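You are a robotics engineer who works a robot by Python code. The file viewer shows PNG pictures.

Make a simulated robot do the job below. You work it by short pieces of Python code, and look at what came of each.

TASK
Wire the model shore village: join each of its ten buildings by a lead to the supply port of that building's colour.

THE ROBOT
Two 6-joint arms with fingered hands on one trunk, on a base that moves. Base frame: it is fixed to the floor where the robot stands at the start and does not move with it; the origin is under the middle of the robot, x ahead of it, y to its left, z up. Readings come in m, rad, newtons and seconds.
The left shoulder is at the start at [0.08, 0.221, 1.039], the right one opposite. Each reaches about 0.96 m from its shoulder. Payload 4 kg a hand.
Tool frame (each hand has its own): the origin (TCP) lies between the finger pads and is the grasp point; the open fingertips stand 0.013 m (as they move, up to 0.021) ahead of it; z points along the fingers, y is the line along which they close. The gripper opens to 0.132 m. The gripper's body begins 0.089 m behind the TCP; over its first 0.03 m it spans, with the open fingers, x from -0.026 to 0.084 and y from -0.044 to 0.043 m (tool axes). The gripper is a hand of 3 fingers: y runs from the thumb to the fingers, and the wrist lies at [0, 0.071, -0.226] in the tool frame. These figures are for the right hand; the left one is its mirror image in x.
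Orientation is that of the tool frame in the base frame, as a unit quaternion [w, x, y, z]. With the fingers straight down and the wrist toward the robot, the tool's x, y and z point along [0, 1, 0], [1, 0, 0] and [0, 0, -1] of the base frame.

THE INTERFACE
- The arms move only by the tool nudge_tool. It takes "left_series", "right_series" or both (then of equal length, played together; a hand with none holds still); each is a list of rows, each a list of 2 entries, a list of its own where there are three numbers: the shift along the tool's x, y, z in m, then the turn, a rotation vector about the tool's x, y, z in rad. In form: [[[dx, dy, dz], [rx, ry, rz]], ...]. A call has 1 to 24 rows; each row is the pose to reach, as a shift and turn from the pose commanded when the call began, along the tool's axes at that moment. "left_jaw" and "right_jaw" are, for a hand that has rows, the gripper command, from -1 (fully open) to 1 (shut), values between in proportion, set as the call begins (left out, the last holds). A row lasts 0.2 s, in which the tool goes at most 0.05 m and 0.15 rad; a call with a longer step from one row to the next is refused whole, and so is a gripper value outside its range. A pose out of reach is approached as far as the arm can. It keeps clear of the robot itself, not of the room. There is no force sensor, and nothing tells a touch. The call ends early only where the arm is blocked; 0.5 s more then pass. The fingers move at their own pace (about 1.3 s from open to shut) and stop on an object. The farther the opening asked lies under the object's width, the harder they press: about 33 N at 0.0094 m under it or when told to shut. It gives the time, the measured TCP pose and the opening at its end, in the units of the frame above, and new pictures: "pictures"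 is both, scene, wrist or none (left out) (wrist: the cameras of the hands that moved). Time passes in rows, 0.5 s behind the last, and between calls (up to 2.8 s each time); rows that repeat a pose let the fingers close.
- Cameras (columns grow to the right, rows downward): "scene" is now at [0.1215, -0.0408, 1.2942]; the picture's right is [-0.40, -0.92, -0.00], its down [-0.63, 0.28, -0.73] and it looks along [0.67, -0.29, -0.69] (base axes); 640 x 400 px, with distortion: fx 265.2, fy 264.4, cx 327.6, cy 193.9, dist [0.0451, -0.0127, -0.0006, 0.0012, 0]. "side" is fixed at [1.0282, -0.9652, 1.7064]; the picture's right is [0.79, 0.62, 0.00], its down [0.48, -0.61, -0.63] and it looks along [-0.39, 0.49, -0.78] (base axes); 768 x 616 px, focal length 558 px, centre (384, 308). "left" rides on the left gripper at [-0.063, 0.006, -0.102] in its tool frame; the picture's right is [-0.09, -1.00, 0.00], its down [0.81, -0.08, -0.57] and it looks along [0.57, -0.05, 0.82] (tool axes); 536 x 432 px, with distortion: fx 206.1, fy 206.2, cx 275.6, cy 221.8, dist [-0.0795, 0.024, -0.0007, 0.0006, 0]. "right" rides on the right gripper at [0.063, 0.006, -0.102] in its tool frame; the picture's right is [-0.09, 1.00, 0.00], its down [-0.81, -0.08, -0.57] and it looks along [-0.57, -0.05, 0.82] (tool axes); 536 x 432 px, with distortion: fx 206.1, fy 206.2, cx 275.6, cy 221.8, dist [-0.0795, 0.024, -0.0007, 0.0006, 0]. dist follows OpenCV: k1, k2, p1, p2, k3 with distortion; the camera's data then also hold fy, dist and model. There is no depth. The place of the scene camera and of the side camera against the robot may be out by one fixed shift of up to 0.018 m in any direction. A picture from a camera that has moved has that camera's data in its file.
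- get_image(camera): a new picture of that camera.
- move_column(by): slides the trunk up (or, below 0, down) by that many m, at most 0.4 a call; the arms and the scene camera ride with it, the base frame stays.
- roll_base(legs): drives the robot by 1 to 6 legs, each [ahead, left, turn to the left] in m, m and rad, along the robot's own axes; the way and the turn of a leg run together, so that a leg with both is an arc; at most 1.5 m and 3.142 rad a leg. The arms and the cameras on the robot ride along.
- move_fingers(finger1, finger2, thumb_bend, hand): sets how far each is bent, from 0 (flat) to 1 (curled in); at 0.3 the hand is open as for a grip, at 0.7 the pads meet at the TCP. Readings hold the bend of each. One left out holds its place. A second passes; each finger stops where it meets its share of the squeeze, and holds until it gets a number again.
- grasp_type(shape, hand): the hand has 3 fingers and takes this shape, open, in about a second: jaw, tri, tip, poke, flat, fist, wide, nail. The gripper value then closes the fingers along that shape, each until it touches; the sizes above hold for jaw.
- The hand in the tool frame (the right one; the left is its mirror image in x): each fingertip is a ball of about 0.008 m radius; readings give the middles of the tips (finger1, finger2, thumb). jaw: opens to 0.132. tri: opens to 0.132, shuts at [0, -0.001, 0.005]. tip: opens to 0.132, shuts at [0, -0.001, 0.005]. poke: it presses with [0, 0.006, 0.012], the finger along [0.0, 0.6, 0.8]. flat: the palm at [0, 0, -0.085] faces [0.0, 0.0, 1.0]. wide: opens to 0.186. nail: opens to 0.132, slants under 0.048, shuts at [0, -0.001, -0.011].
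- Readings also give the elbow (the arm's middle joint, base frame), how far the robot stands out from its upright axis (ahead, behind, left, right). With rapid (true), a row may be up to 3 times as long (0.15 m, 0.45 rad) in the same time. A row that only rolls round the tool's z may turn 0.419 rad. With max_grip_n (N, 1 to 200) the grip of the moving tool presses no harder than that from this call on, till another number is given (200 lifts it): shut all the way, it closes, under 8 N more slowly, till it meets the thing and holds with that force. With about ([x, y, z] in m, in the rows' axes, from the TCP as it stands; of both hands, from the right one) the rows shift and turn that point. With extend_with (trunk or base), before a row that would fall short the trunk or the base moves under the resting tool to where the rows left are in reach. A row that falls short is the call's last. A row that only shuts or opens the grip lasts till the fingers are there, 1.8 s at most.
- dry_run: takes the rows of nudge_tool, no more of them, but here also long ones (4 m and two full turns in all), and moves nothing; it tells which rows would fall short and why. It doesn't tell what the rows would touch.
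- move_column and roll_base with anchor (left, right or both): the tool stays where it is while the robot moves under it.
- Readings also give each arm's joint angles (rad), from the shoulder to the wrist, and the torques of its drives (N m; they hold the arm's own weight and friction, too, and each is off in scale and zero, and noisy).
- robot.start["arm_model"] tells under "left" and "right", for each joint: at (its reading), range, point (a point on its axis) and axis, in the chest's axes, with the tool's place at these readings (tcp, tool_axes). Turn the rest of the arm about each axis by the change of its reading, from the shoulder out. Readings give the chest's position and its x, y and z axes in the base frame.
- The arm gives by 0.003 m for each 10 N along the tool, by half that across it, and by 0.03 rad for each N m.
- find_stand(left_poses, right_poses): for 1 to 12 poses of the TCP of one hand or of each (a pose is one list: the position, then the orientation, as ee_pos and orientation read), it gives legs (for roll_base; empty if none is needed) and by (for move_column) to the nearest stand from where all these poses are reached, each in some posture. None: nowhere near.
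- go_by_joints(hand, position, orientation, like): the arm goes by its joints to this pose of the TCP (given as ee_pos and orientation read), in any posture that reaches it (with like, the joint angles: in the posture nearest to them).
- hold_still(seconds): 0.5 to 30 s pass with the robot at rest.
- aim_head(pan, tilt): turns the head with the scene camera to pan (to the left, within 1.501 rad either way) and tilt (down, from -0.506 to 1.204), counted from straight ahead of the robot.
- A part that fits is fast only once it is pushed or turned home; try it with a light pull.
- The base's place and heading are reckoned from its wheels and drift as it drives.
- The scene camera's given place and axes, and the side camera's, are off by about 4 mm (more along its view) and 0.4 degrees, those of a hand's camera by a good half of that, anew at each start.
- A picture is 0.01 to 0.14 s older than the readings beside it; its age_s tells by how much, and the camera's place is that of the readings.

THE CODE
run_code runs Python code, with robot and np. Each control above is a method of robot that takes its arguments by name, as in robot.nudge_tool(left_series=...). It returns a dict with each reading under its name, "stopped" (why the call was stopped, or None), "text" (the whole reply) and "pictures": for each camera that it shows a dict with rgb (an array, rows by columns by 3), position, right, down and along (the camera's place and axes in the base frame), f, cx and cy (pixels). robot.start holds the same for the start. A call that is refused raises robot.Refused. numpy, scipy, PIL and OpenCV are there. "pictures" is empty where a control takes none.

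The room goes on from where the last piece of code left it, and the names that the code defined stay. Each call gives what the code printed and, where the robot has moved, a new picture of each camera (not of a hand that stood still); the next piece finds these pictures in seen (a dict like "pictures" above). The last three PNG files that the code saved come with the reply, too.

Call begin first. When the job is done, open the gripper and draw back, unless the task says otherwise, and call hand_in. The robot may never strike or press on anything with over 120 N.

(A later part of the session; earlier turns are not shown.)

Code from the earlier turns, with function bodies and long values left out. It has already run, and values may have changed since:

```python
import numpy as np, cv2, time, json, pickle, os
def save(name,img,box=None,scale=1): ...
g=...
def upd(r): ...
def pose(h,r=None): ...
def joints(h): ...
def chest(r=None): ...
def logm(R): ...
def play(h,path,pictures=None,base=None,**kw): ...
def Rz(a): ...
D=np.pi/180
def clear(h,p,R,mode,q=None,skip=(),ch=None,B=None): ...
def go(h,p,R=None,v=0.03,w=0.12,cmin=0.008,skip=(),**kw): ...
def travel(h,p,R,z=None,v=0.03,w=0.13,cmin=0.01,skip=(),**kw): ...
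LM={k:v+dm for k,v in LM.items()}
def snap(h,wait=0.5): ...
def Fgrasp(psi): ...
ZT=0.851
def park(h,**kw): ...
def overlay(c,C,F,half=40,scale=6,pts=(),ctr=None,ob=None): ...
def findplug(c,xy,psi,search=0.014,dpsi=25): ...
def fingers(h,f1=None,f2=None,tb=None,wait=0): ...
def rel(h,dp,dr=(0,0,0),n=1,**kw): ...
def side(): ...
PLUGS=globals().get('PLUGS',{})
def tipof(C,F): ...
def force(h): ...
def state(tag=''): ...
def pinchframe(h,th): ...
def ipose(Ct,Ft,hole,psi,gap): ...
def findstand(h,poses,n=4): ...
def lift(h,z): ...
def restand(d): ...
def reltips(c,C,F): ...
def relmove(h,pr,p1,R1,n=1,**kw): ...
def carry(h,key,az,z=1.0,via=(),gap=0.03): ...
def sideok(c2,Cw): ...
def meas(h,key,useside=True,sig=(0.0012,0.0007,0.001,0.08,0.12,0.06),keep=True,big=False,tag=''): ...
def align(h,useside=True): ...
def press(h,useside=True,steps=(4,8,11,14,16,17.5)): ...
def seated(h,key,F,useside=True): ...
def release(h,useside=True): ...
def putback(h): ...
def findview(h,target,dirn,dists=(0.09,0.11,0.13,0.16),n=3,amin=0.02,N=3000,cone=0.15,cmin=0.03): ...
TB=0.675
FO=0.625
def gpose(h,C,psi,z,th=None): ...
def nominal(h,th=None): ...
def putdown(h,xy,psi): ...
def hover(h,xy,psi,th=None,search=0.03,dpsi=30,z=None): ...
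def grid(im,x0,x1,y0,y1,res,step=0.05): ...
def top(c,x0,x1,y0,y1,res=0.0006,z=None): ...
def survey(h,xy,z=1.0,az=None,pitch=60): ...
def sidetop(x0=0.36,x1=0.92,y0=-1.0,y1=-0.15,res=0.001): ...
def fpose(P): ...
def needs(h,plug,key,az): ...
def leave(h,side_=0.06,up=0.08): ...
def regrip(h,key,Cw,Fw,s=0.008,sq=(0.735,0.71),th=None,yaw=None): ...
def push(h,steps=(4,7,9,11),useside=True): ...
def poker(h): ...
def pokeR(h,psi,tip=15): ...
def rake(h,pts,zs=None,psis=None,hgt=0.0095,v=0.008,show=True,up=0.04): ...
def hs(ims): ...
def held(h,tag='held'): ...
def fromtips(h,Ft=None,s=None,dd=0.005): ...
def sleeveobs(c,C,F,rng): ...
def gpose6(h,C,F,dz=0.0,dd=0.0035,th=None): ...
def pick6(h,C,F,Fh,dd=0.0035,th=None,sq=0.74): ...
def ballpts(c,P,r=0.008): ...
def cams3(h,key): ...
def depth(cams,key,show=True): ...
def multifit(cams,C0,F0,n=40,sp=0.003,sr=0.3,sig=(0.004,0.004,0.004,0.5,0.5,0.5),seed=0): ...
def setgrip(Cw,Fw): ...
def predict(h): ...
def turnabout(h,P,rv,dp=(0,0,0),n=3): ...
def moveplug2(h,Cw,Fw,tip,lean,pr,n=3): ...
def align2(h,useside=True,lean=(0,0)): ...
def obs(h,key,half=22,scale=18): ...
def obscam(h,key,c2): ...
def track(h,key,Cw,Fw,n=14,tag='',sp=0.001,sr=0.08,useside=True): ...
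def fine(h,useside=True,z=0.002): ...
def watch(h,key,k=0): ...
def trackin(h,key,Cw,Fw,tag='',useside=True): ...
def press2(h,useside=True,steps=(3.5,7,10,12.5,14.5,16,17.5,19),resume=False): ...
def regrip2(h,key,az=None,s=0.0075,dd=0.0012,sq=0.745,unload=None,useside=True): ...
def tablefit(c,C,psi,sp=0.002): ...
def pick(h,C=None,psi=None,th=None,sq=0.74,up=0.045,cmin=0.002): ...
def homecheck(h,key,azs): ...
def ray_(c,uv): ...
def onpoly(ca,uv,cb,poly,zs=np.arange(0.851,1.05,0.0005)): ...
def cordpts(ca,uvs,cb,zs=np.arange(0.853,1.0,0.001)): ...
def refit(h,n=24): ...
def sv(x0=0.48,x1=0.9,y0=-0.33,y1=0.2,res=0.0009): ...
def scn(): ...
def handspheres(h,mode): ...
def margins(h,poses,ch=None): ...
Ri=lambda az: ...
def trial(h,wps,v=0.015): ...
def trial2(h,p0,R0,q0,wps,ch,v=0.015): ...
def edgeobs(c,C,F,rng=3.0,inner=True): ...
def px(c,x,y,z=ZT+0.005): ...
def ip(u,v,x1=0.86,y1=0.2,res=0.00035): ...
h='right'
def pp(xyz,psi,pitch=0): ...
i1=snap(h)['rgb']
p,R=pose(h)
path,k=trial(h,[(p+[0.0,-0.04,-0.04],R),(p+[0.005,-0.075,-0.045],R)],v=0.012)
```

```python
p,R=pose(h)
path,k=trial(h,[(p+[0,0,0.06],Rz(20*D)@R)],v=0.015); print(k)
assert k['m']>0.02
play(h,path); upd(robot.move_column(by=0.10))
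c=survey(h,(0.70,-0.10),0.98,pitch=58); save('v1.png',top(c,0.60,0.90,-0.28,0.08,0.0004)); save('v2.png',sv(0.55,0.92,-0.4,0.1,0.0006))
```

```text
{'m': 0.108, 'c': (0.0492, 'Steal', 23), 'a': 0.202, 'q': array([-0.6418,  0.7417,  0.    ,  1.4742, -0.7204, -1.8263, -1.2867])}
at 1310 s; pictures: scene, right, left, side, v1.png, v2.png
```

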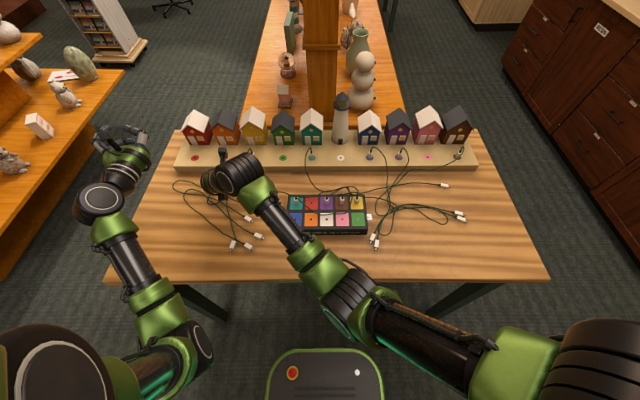

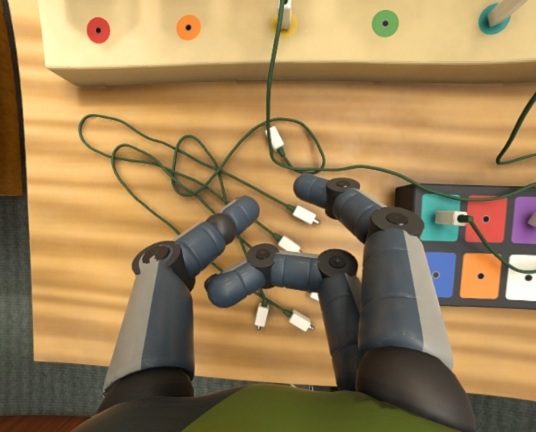

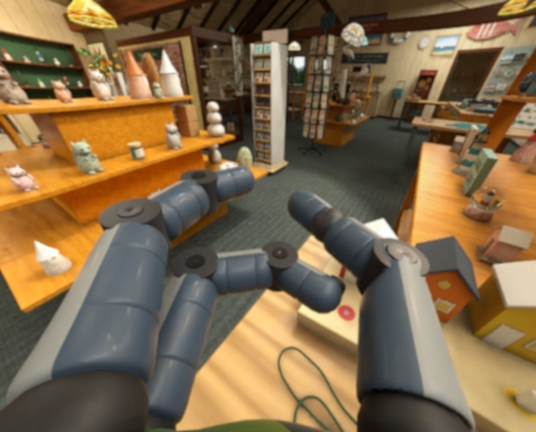

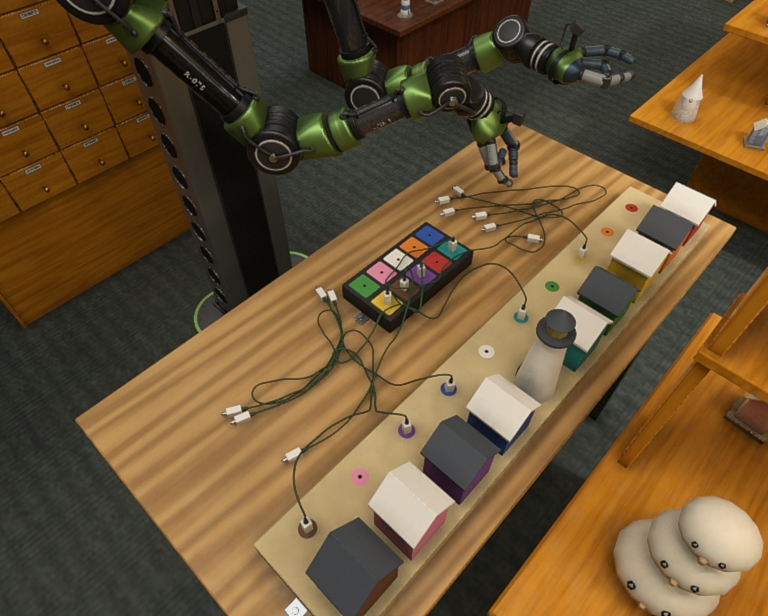

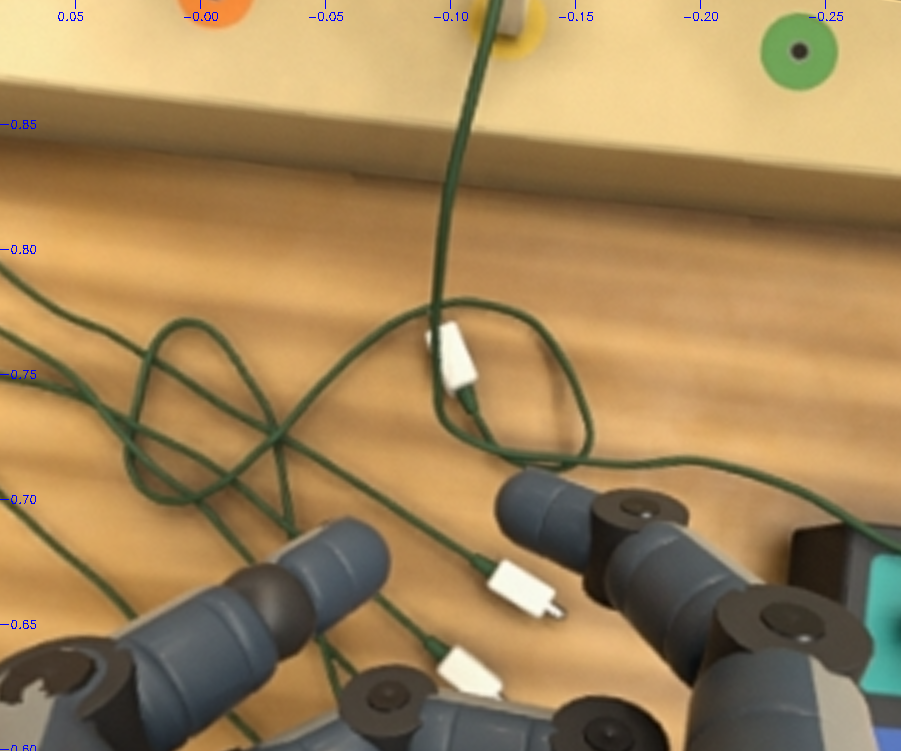

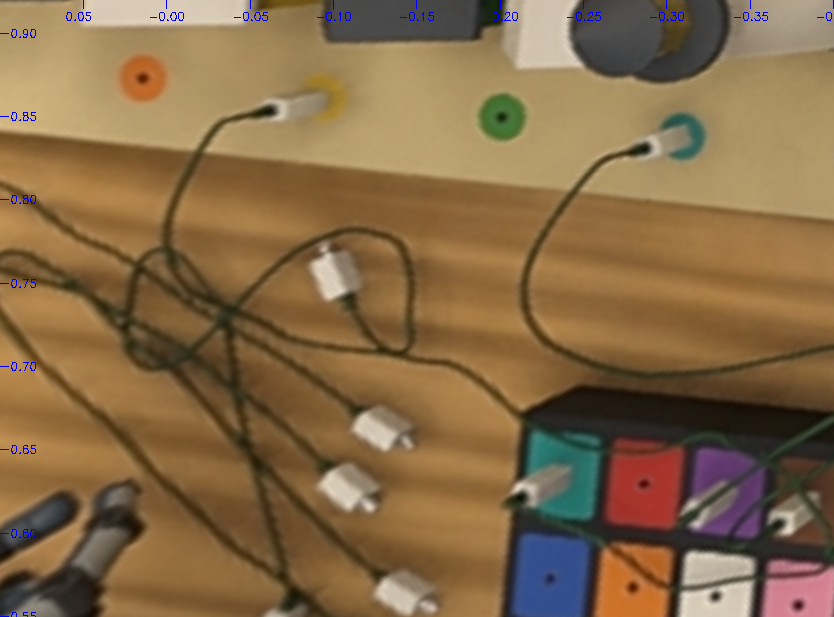

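```python
C,psi,F,info=findplug(c,(0.757,-0.101),20*D,0.008,15); PLUGS['H2']=(C,psi); print(C,psi/D,info['score'])
cordpts(c,[(270,100),(270,140),(276,162),(300,170),(340,170),(380,172)],side())
park('right'); h='left'; ch=chest()
for dx,dz in ((0,0),(0,0.06),(0,0.12),(-0.05,0),(-0.05,0.06)):
    c2=(ch[0]+[dx,0,dz],ch[1]); Ct,Ft=nominal(h)
    print(dx,dz,[margins(h,[gpose(h,C,ps*D,0.011),gpose(h,C+[-0.05,0.05,0],ps*D,0.03),gpose(h,C+[-0.05,0.05,0],ps*D,0.11)],c2) for ps in (12,20)],margins(h,[ipose(Ct,Ft,LM['Hred'],20*D,-0.01)],c2))
```

```text
[ 0.7567 -0.1006  0.857 ] 22.10340648365586 140.99990844726562
(270, 100) [[0.766, -0.102, 0.927], [0.753, -0.103, 0.951], [0.748, -0.103, 0.959]]
(270, 140) [[0.755, -0.095, 0.858], [0.737, -0.098, 0.911], [0.731, -0.099, 0.929], [0.728, -0.1, 0.938]]
(276, 162) [[0.715, -0.102, 0.917]]
(300, 170) [[0.705, -0.123, 0.923], [0.704, -0.122, 0.928]]
(340, 170) [[0.699, -0.153, 0.938], [0.697, -0.149, 0.952]]
(380, 172) [[0.697, -0.189, 0.927], [0.691, -0.172, 0.965]]
0 0 [[0.21, 0.18, 0.02], [0.12, 0.08, -0.07]] [1.17]
0 0.06 [[0.33, 0.3, 0.14], [0.25, 0.2, 0.04]] [0.94]
0 0.12 [[0.48, 0.43, 0.26], [0.4, 0.33, 0.16]] [0.56]
-0.05 0 [[0.28, 0.23, 0.08], [0.2, 0.13, -0.01]] [0.9]
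-0.05 0.06 [[0.41, 0.35, 0.19], [0.34, 0.26, 0.1]] [0.56]
at 1317 s; pictures: scene, right, side
```

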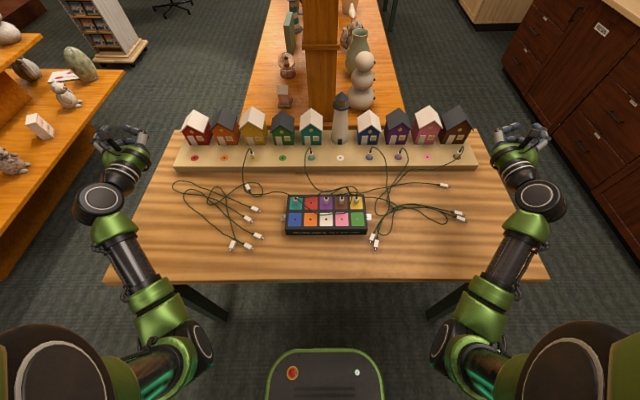

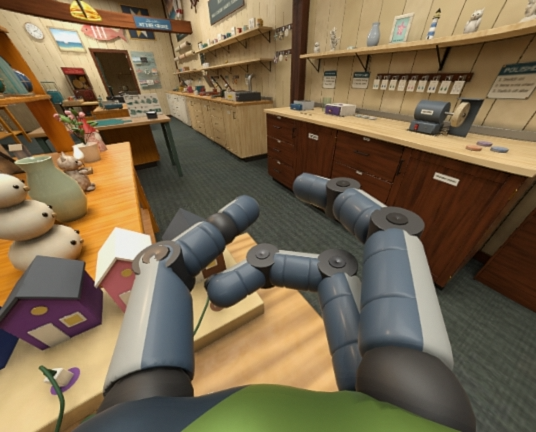

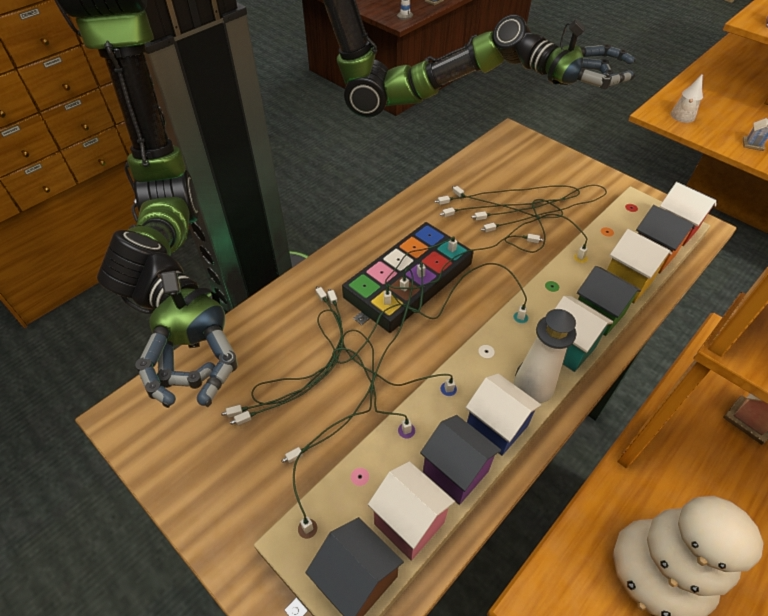

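```python
upd(robot.move_column(by=0.08)); h='left'
fingers(h,FO,None,TB); print(g.r['left_bend'])
C,psi=PLUGS['H2']; p,R=gpose(h,C,20*D,0.011)
hsph=handspheres(h,'pinch'); hsph=np.array(hsph) if not isinstance(hsph,tuple) else hsph
try:
    for s in hsph: print((p+R@np.array(s[:3])).round(3),s[3])
except Exception as e: print(e,hsph)
travel(h,*gpose(h,C+[-0.075,0.065,0],12*D,0.075)); c=snap(h)
```

```text
[0.62, 1.0, 0.67]
[ 0.764 -0.119  0.861] 0.008
[ 0.765 -0.125  0.867] 0.0085
[ 0.766 -0.131  0.872] 0.009
[ 0.764 -0.141  0.884] 0.010499999999999999
[ 0.763 -0.15   0.895] 0.012
[ 0.742 -0.153  0.917] 0.013000000000000001
[ 0.72  -0.157  0.939] 0.014
[ 0.72  -0.088  0.905] 0.008
[ 0.729 -0.092  0.902] 0.0085
[ 0.737 -0.097  0.9  ] 0.009
[ 0.746 -0.107  0.903] 0.010499999999999999
[ 0.754 -0.117  0.907] 0.012
[ 0.743 -0.129  0.93 ] 0.013000000000000001
[ 0.732 -0.141  0.953] 0.014
[ 0.746 -0.088  0.862] 0.008
[ 0.739 -0.085  0.865] 0.0085
[ 0.731 -0.083  0.869] 0.009
[ 0.719 -0.079  0.875] 0.010499999999999999
[ 0.707 -0.075  0.882] 0.012
[ 0.693 -0.087  0.906] 0.013000000000000001
[ 0.68  -0.099  0.931] 0.014
[ 0.677 -0.116  0.952] 0.03
[ 0.703 -0.144  0.961] 0.03
[ 0.665 -0.173  0.917] 0.024
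[ 0.67  -0.16   0.947] 0.024
[ 0.677 -0.152  0.993] 0.04
[ 0.674 -0.18   1.026] 0.045
[ 0.674 -0.212  1.061] 0.06
at 1325 s; pictures: scene, right, left, side
```

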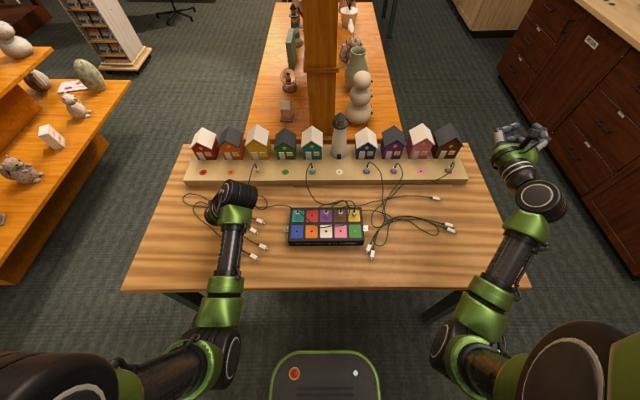

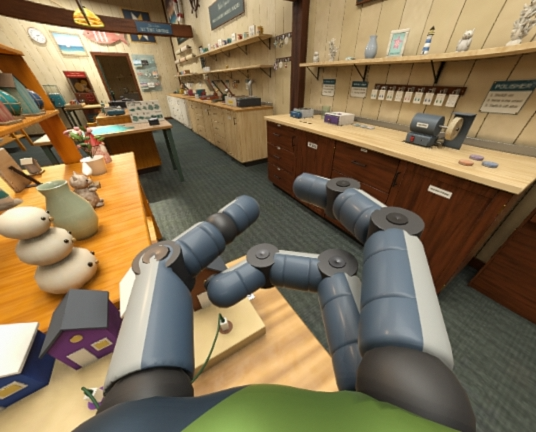

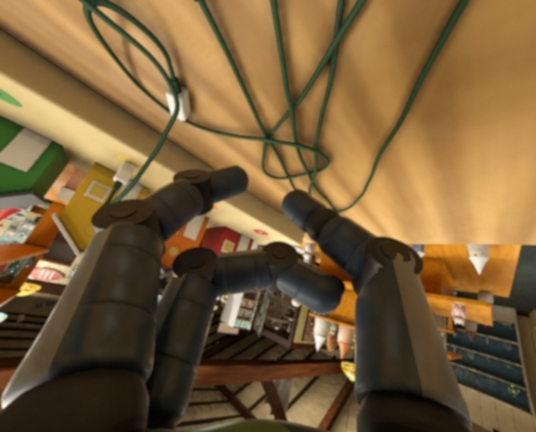

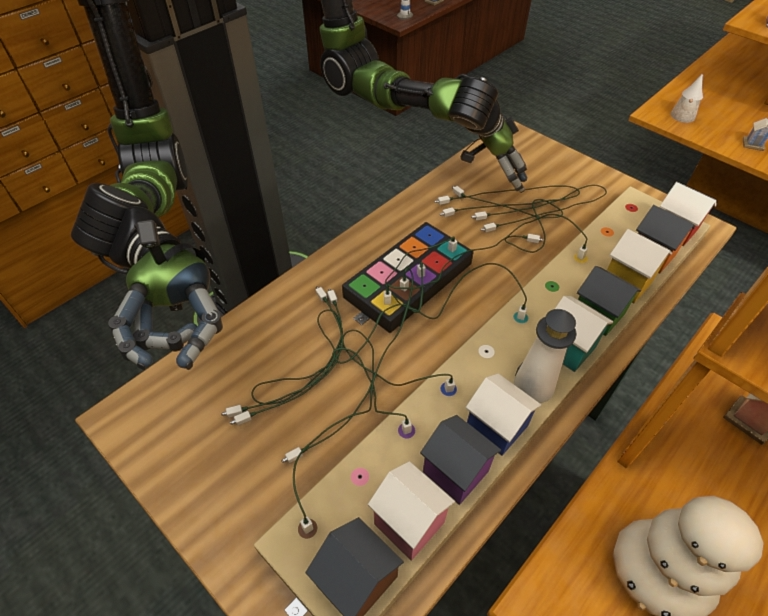

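```python
wps=[gpose(h,C+[-0.06,0.08,0],15*D,0.05),gpose(h,C+[-0.03,0.08,0],18*D,0.03),gpose(h,C,20*D,0.028)]
path,k=trial(h,wps,v=0.012); print(k)
assert k['m']>0.05 and k['c'][0]>0.004
play(h,path); c=snap(h); C1,psi1,F,info=findplug(c,C,psi,0.008,12); print(C1,psi1/D,info['score'])
save('p.png',overlay(c,C1,F,45,5)); save('v2.png',side()['rgb'],box=(400,120,620,320),scale=4)
```

```text
{'m': 0.256, 'c': (0.019, 'table', 0), 'a': 0.327, 'q': array([-0.1502,  0.4047,  0.    ,  1.1765, -0.725 , -1.7511, -0.3431])}
[ 0.7545 -0.1     0.8571] 41.0721697957701 88.02650451660156
at 1329 s; pictures: scene, left, side, p.png, v2.png
```

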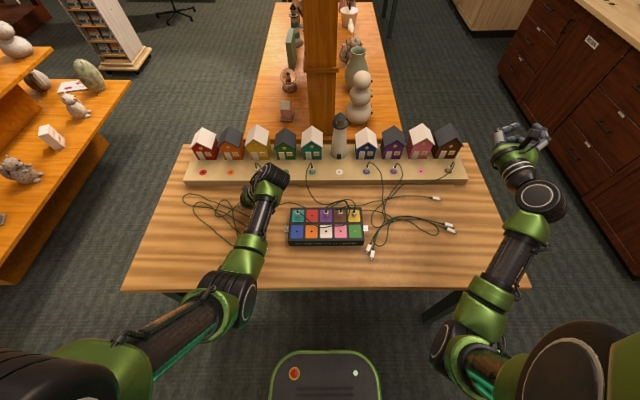

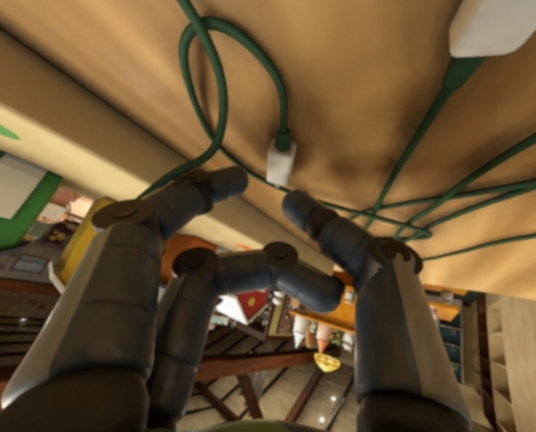

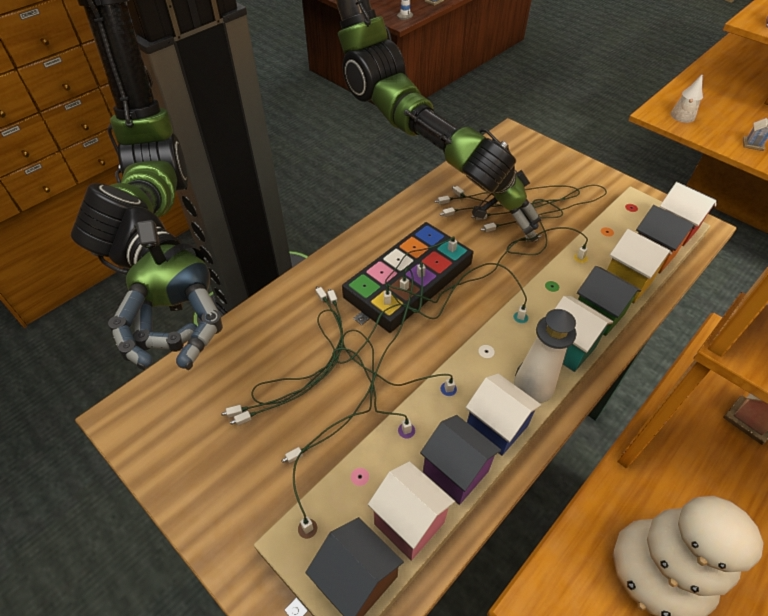

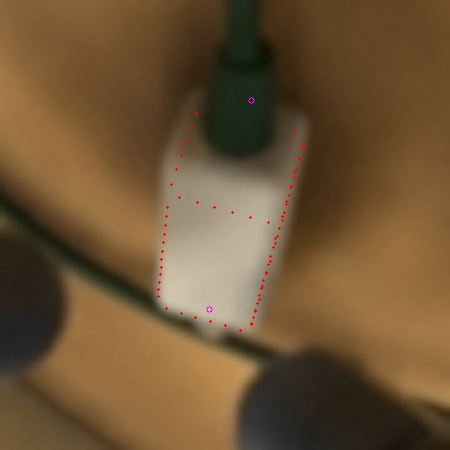

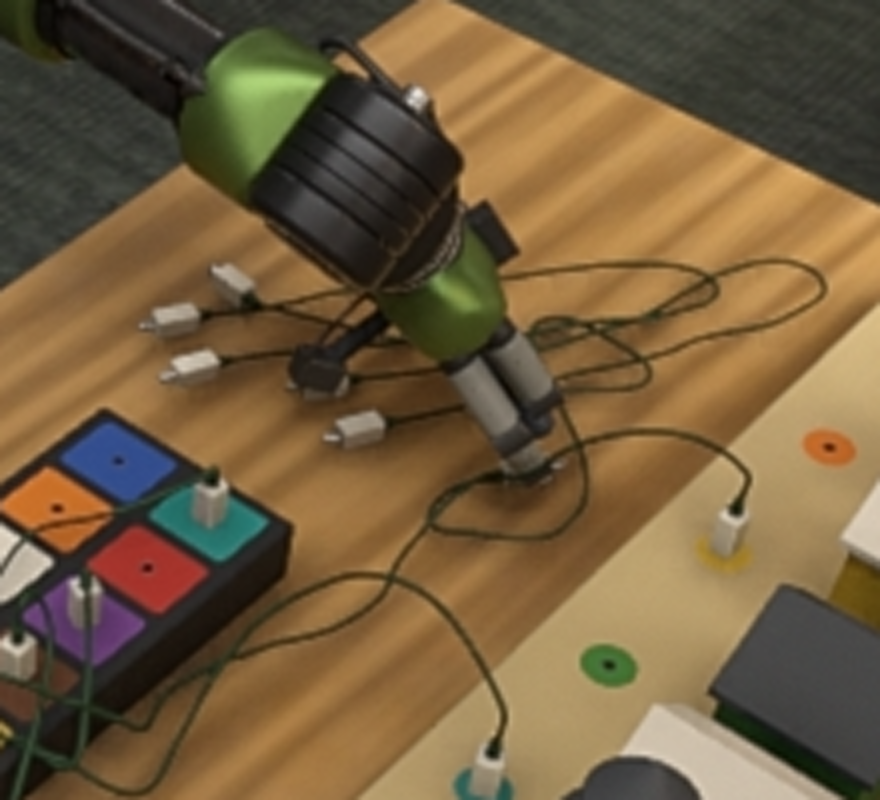

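```python
res=multifit([c],C,Fgrasp(psi),n=20,sp=0.0015,sr=0.1,sig=(0.003,0.003,0.001,0.15,0.15,0.2))
for r in res[:5]: print(round(r[0],1),r[1].round(4),(logm(Fgrasp(psi).T@r[2])/D).round(1))
C2,F2,sc=tablefit(c,C,psi); print(C2,np.arctan2(F2[1,0],F2[0,0])/D,sc)
save('p.png',hs([overlay(c,res[0][1],res[0][2],40,5),overlay(c,C2,F2,40,5)]))
```

```text
37.4 [ 0.7529 -0.1014  0.8571] [  6.8   9.2 -22.9]
36.3 [ 0.7534 -0.1011  0.8567] [  7.3   9.6 -23. ]
26.8 [ 0.7532 -0.1024  0.8571] [-15.8  11.4 -17.1]
25.4 [ 0.7535 -0.1021  0.8569] [-13.2  11.8 -17. ]
24.1 [ 0.7539 -0.1017  0.8578] [-16.    4.3 -17.1]
[ 0.7567 -0.1008  0.8567] 26.905627763507564 12.197444079741484
at 1329 s; pictures: p.png
```

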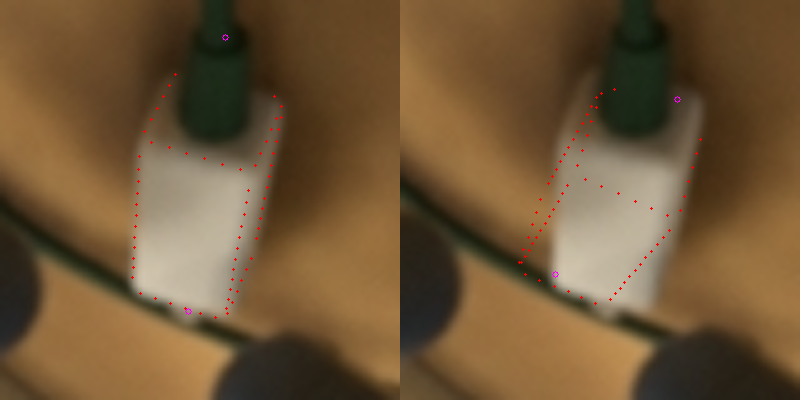

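```python
C=res[0][1].copy(); psi=43*D; ch=chest()
for dz in (0,0.04,0.08): print(dz,margins(h,[gpose(h,C,psi,0.011),gpose(h,C,psi,0.028),gpose(h,C+[0,0.1,0],psi,0.06)],(ch[0]+[0,0,dz],ch[1])))
upd(robot.move_column(by=0.06,anchor='left'))
go(h,*gpose(h,C,psi,0.027),v=0.012,w=0.08); c=snap(h)
res=multifit([c],C,Fgrasp(psi),n=20,sp=0.0015,sr=0.1,sig=(0.003,0.003,0.001,0.15,0.15,0.2))
for r in res[:5]: print(round(r[0],1),r[1].round(4),(logm(Fgrasp(psi).T@r[2])/D).round(1))
save('p.png',hs([overlay(c,res[0][1],res[0][2],40,5)]))
```

```text
0 [0.14, 0.08, 0.07]
0.04 [0.3, 0.22, 0.17]
0.08 [-9, -9, 0.29]
27.3 [ 0.7505 -0.1036  0.8582] [ -8.3  10.9 -19.3]
27.2 [ 0.7508 -0.1031  0.8578] [ -8.8  11.  -19.4]
26.0 [ 0.7513 -0.1022  0.8571] [ -9.1  11.6 -19.2]
25.9 [ 0.7513 -0.1023  0.8572] [ -9.6  11.3 -19.2]
25.9 [ 0.7509 -0.1029  0.8577] [ -8.9  11.1 -19.3]
at 1334 s; pictures: scene, right, left, side, p.png
```

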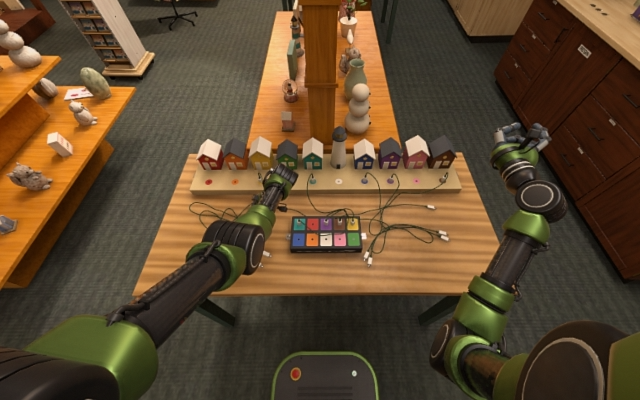

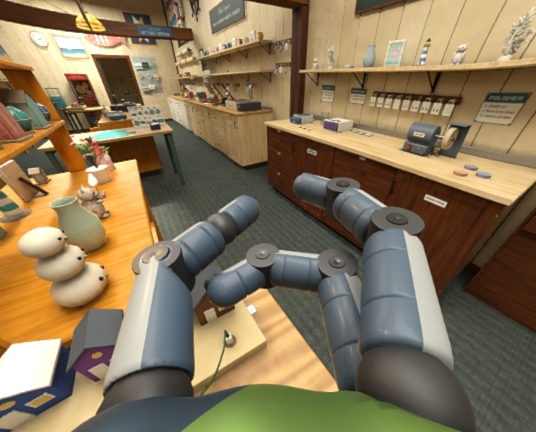

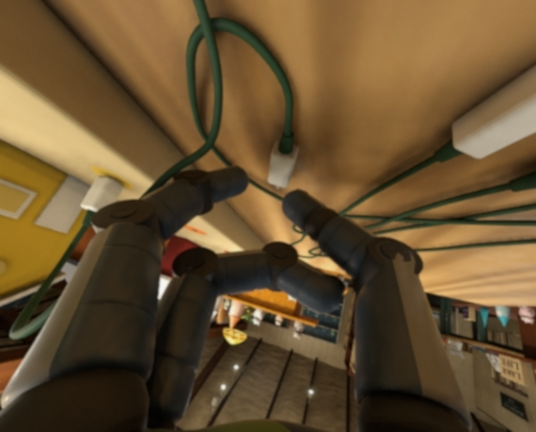

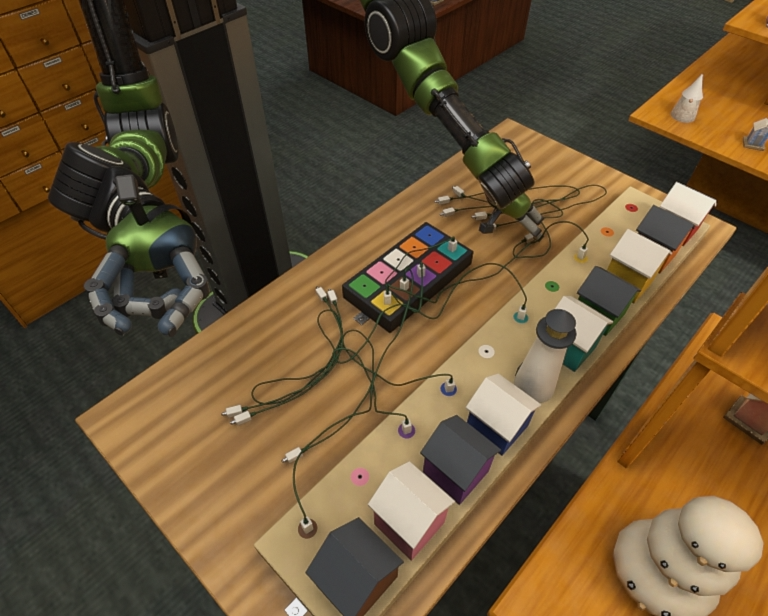

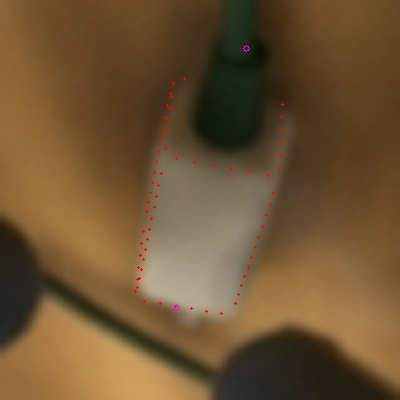

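```python
C=np.array([0.7508,-0.103,0.857]); psi=48*D
print(margins(h,[gpose(h,C,psi,0.011)]))
relmove(h,c['pose'],*gpose(h,C,psi,0.013),n=3); c=snap(h)
res=multifit([c],C,Fgrasp(58*D),n=24,sp=0.002,sr=0.15,sig=(0.003,0.003,0.001,0.15,0.15,0.25))
for r in res[:4]: print(round(r[0],1),r[1].round(4),(logm(Fgrasp(psi).T@r[2])/D).round(1),(reltips(c,r[1],r[2])*1000).round(1).tolist())
save('p.png',hs([overlay(c,res[0][1],res[0][2],50,5)]))
```

```text
[-9]
32.8 [ 0.7508 -0.101   0.8568] [  2.8   9.2 -18.6] [[-6.3, 18.8, -15.8], [1.1, -16.9, -13.6]]
32.4 [ 0.7513 -0.1001  0.8562] [  2.7   9.9 -18.4] [[-7.0, 18.7, -16.6], [0.3, -16.9, -14.4]]
32.3 [ 0.7508 -0.101   0.8568] [  3.1   9.4 -18.6] [[-6.3, 18.7, -15.9], [1.1, -16.9, -13.5]]
31.9 [ 0.7515 -0.0997  0.856 ] [  2.8   9.9 -18.4] [[-7.4, 18.7, -16.9], [-0.1, -17.0, -14.7]]
at 1335 s; pictures: scene, left, side, p.png
```

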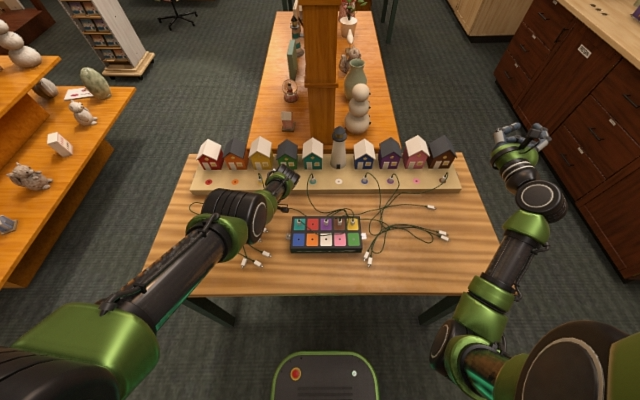

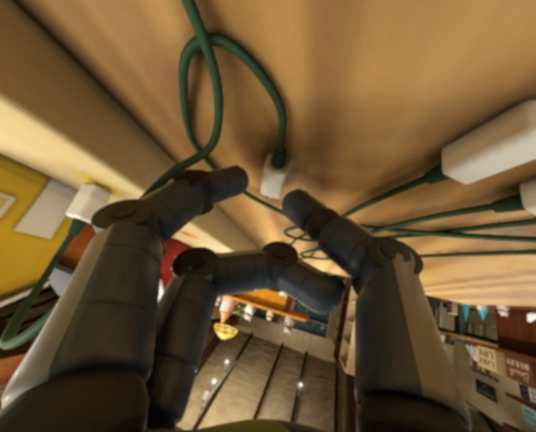

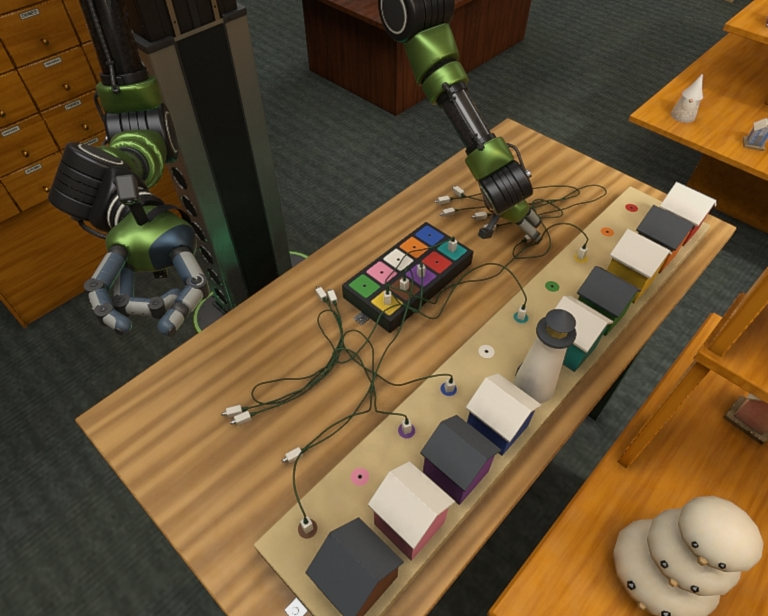

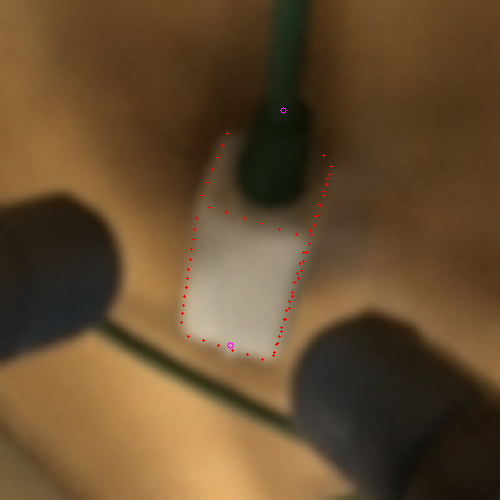

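```python
upd(robot.move_column(by=-0.035,anchor='left'))
C=res[0][1].copy(); psi=48*D; print(margins(h,[gpose(h,C,psi,0.011)]),chest()[0])
c=snap(h); relmove(h,c['pose'],*gpose(h,C,psi,0.0135),n=3); c=snap(h)
res=multifit([c],C,Fgrasp(60*D),n=24,sp=0.002,sr=0.15,sig=(0.003,0.003,0.001,0.15,0.15,0.25))
for r in res[:4]: print(round(r[0],1),r[1].round(4),(logm(Fgrasp(psi).T@r[2])/D).round(1),(reltips(c,r[1],r[2])*1000).round(1).tolist())
save('p.png',hs([overlay(c,res[0][1],res[0][2],50,5)]))
```

```text
[-9] [ 0.0677 -0.2908  1.4955]
35.1 [ 0.7502 -0.1015  0.8566] [  4.   8. -19.] [[-6.5, 17.9, -12.5], [0.5, -17.8, -9.7]]
34.9 [ 0.7494 -0.103   0.8575] [  3.8   7.3 -19. ] [[-5.0, 18.1, -11.2], [1.9, -17.6, -8.6]]
34.2 [ 0.7508 -0.1002  0.8559] [  4.7   8.5 -19.2] [[-7.7, 17.6, -13.6], [-0.6, -18.0, -10.4]]
33.1 [ 0.751  -0.0997  0.8556] [  5.    8.6 -19.2] [[-8.1, 17.5, -14.1], [-1.1, -18.1, -10.7]]
at 1338 s; pictures: scene, right, left, side, p.png
```

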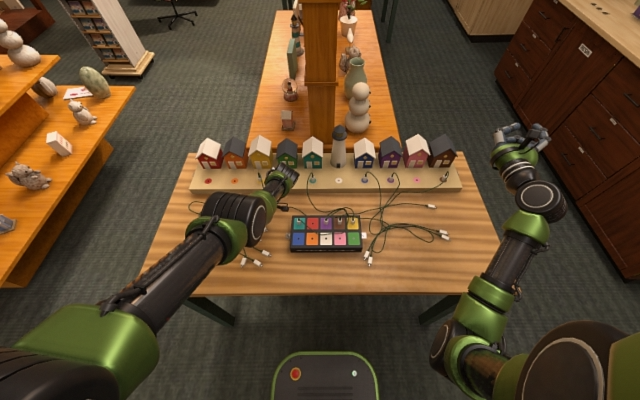

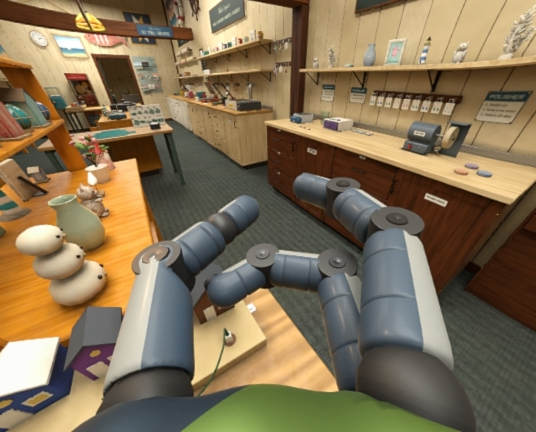

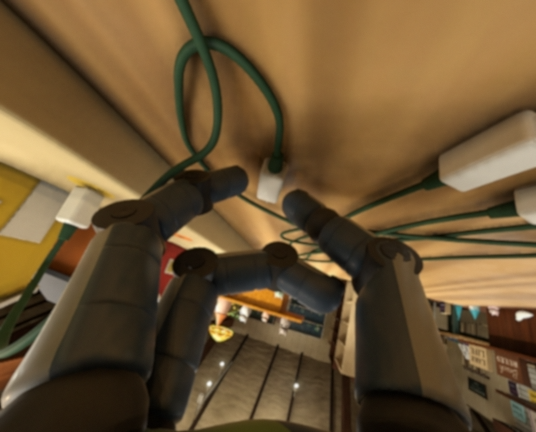

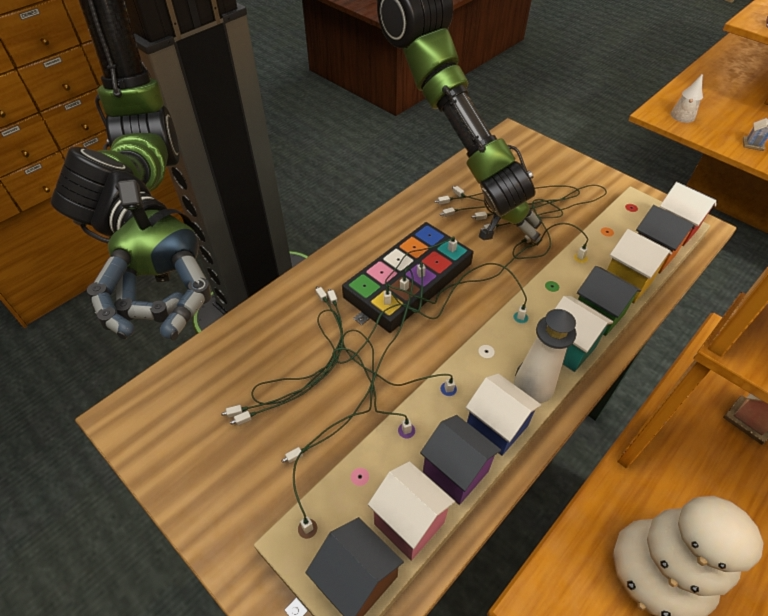

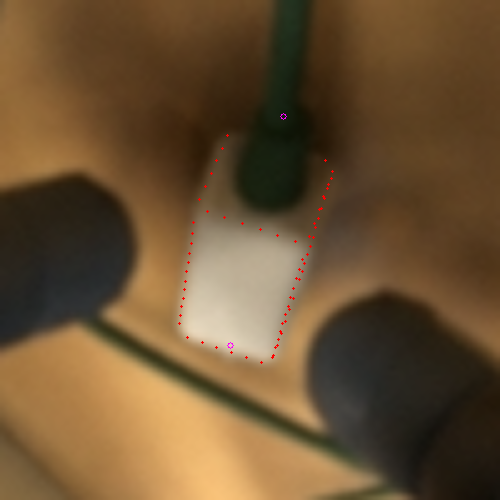

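```python
print(joints(h).round(2))
rel(h,[0,0,0.018],n=3); print(joints(h).round(2),pose(h)[0])
r=upd(robot.move_column(by=-0.035,anchor='left')); print(r['stopped'],chest()[0],joints(h).round(2),pose(h)[0])
print(margins(h,[gpose(h,C,psi,0.011),gpose(h,C,55*D,0.011)]))
```

```text
[-0.17  0.84  0.    0.2  -0.51 -1.6   0.35]
[-0.17  0.68  0.    0.58 -0.52 -1.79  0.24] [ 0.7442 -0.1016  0.892 ]
None [ 0.0679 -0.2902  1.4597] [-0.17  0.61  0.    0.81 -0.55 -1.92  0.16] [ 0.7438 -0.1029  0.893 ]
[0.19, 0.21]
at 1340 s; pictures: scene, right, left, side
```

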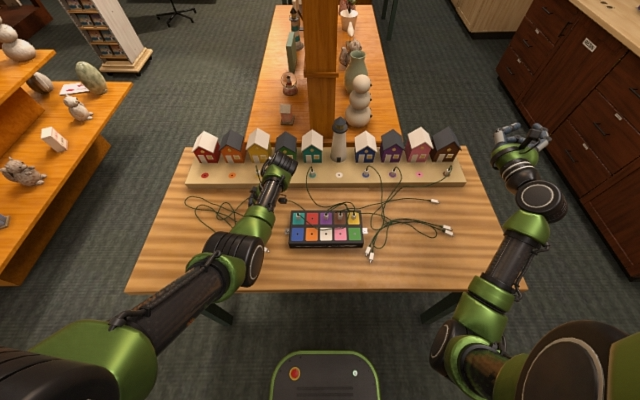

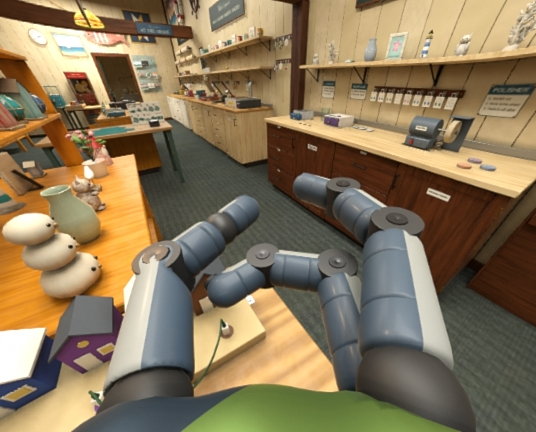

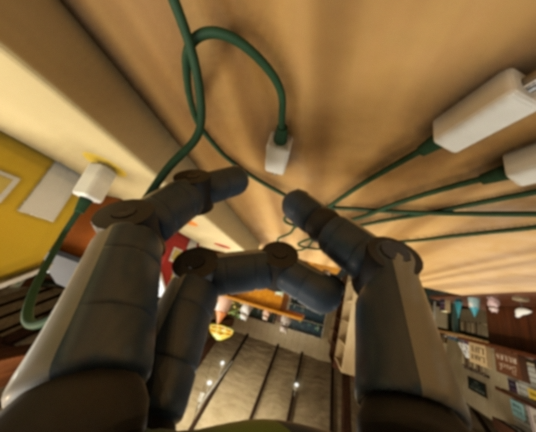

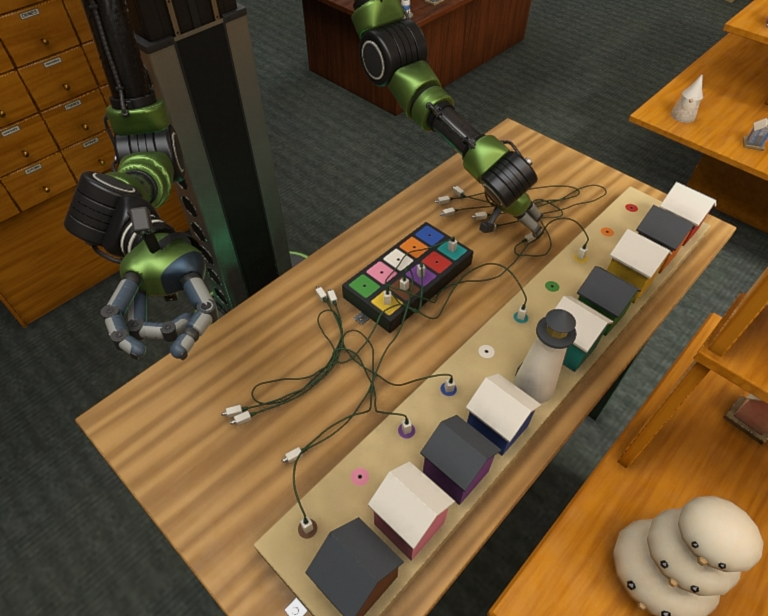

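```python
c=snap(h); res=multifit([c],C,Fgrasp(66*D),n=24,sp=0.002,sr=0.12,sig=(0.003,0.003,0.001,0.15,0.15,0.25))
for r in res[:3]: print(round(r[0],1),r[1].round(4),(logm(Fgrasp(66*D).T@r[2])/D).round(1))
C=res[0][1].copy()
for ps in (55,60,66): print(ps,margins(h,[gpose(h,C,ps*D,0.011),gpose(h,C,ps*D,0.03)]),clear(h,*gpose(h,C,ps*D,0.011),'pinch',skip=('table',)))
psi=62*D
go(h,*gpose(h,C,psi,0.024),v=0.012,w=0.06); c=snap(h)
res=multifit([c],C,Fgrasp(66*D),n=24,sp=0.002,sr=0.15,sig=(0.003,0.003,0.001,0.15,0.15,0.25))
for r in res[:3]: print(round(r[0],1),r[1].round(4),(logm(Fgrasp(psi).T@r[2])/D).round(1))
save('p.png',hs([overlay(c,res[0][1],res[0][2],50,5)]))
```

```text
40.2 [ 0.7491 -0.1044  0.8579] [ 2.   0.7 -3.3]
40.2 [ 0.7491 -0.1044  0.858 ] [ 2.2  0.6 -3.3]
39.6 [ 0.7496 -0.1035  0.8572] [ 2.7  1.3 -3.5]
55 [0.27, 0.13] (0.02201076033891264, 'supply', 23)
60 [-9, 0.19] (0.026034295699002428, 'base', 4)
66 [-9, -9] (0.023224317550515825, 'base', 4)
Traceback (most recent call last):
  File "code221", line 6, in <module>
    go(h,*gpose(h,C,psi,0.024),v=0.012,w=0.06); c=snap(h)
    ~~^^^^^^^^^^^^^^^^^^^^^^^^^^^^^^^^^^^^^^^^
RuntimeError: path refused: {'m': -9, 'c': (0.018203184956928305, 'table', 14), 'a': 0.3241507595705968, 'q': array([-0.1655,  0.8489,  0.    ,  0.3345, -0.4105, -1.8032,  0.4591])}
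at 1341 s; pictures: scene, side
```

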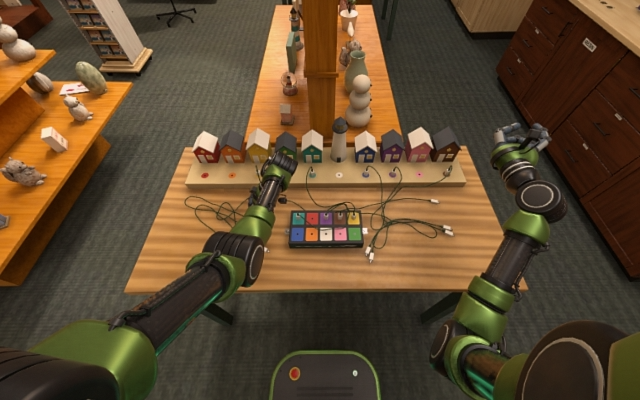

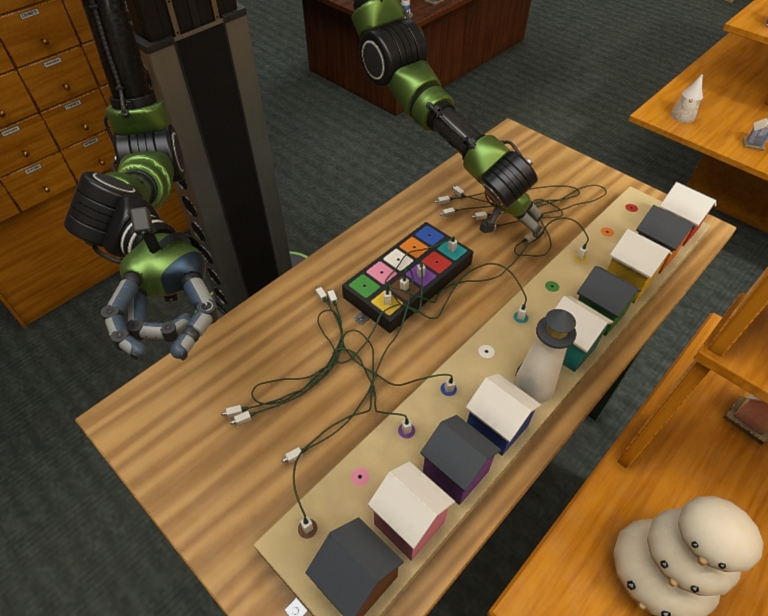

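```python
ch=chest()
for dz in (-0.015,-0.03,-0.045):
    print(dz,[(ps,margins(h,[gpose(h,C,ps*D,0.011),gpose(h,C,ps*D,0.03)],(ch[0]+[0,0,dz],ch[1]))) for ps in (48,55,62,69)])
```

```text
-0.015 [(48, [0.12, 0.06]), (55, [0.15, 0.06]), (62, [-9, 0.11]), (69, [-9, -9])]
-0.03 [(48, [0.07, 0.01]), (55, [0.07, 0.0]), (62, [0.14, 0.02]), (69, [-9, -9])]
-0.045 [(48, [0.02, -0.03]), (55, [0.02, -0.05]), (62, [0.04, -0.04]), (69, [-9, 0.01])]
at 1341 s; pictures: none, as the robot has not moved
```

```python
psi=52*D
go(h,*gpose(h,C,psi,0.024),v=0.012,w=0.06); c=snap(h)
res=multifit([c],C,Fgrasp(69*D),n=16,sp=0.002,sr=0.1,sig=(0.003,0.003,0.0006,0.1,0.1,0.25)); C1=res[0][1]; F1=res[0][2]
print(round(res[0][0],1),C1.round(4),(logm(Fgrasp(psi).T@F1)/D).round(1))
p,R=gpose(h,C1,psi,0.0112); print(margins(h,[(p,R)]))
relmove(h,c['pose'],p,R,n=3); c=snap(h)
res=multifit([c],C1,F1,n=16,sp=0.0015,sr=0.1,sig=(0.003,0.003,0.0006,0.1,0.1,0.25))
for r in res[:3]: print(round(r[0],1),r[1].round(4),(logm(Fgrasp(psi).T@r[2])/D).round(1),(reltips(c,r[1],r[2])*1000).round(1).tolist())
print((c['tips']@c['pose'][1].T+c['pose'][0]-[0,0,ZT]).round(4),g.r['left_bend'])
save('p.png',hs([overlay(c,res[0][1],res[0][2],50,5)]))
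```

```text
26.3 [ 0.7496 -0.1035  0.8581] [  5.3   8.5 -19.5]
[0.21]
34.8 [ 0.7512 -0.1     0.8561] [  4.3   7.2 -19.3] [[-10.3, 18.6, -8.7], [-3.8, -17.2, -5.5]]
34.1 [ 0.7505 -0.1015  0.8569] [  4.    6.7 -19.3] [[-8.8, 18.7, -7.6], [-2.3, -17.0, -4.6]]
34.1 [ 0.7504 -0.102   0.8571] [  3.7   6.6 -19.3] [[-8.4, 18.8, -7.2], [-1.9, -17.0, -4.4]]
[[ 0.7655 -0.1167  0.0114]
 [ 0.7105 -0.1129  0.054 ]
 [ 0.7337 -0.0989  0.011 ]] [0.62, 1.0, 0.67]
at 1344 s; pictures: scene, left, side, p.png
```

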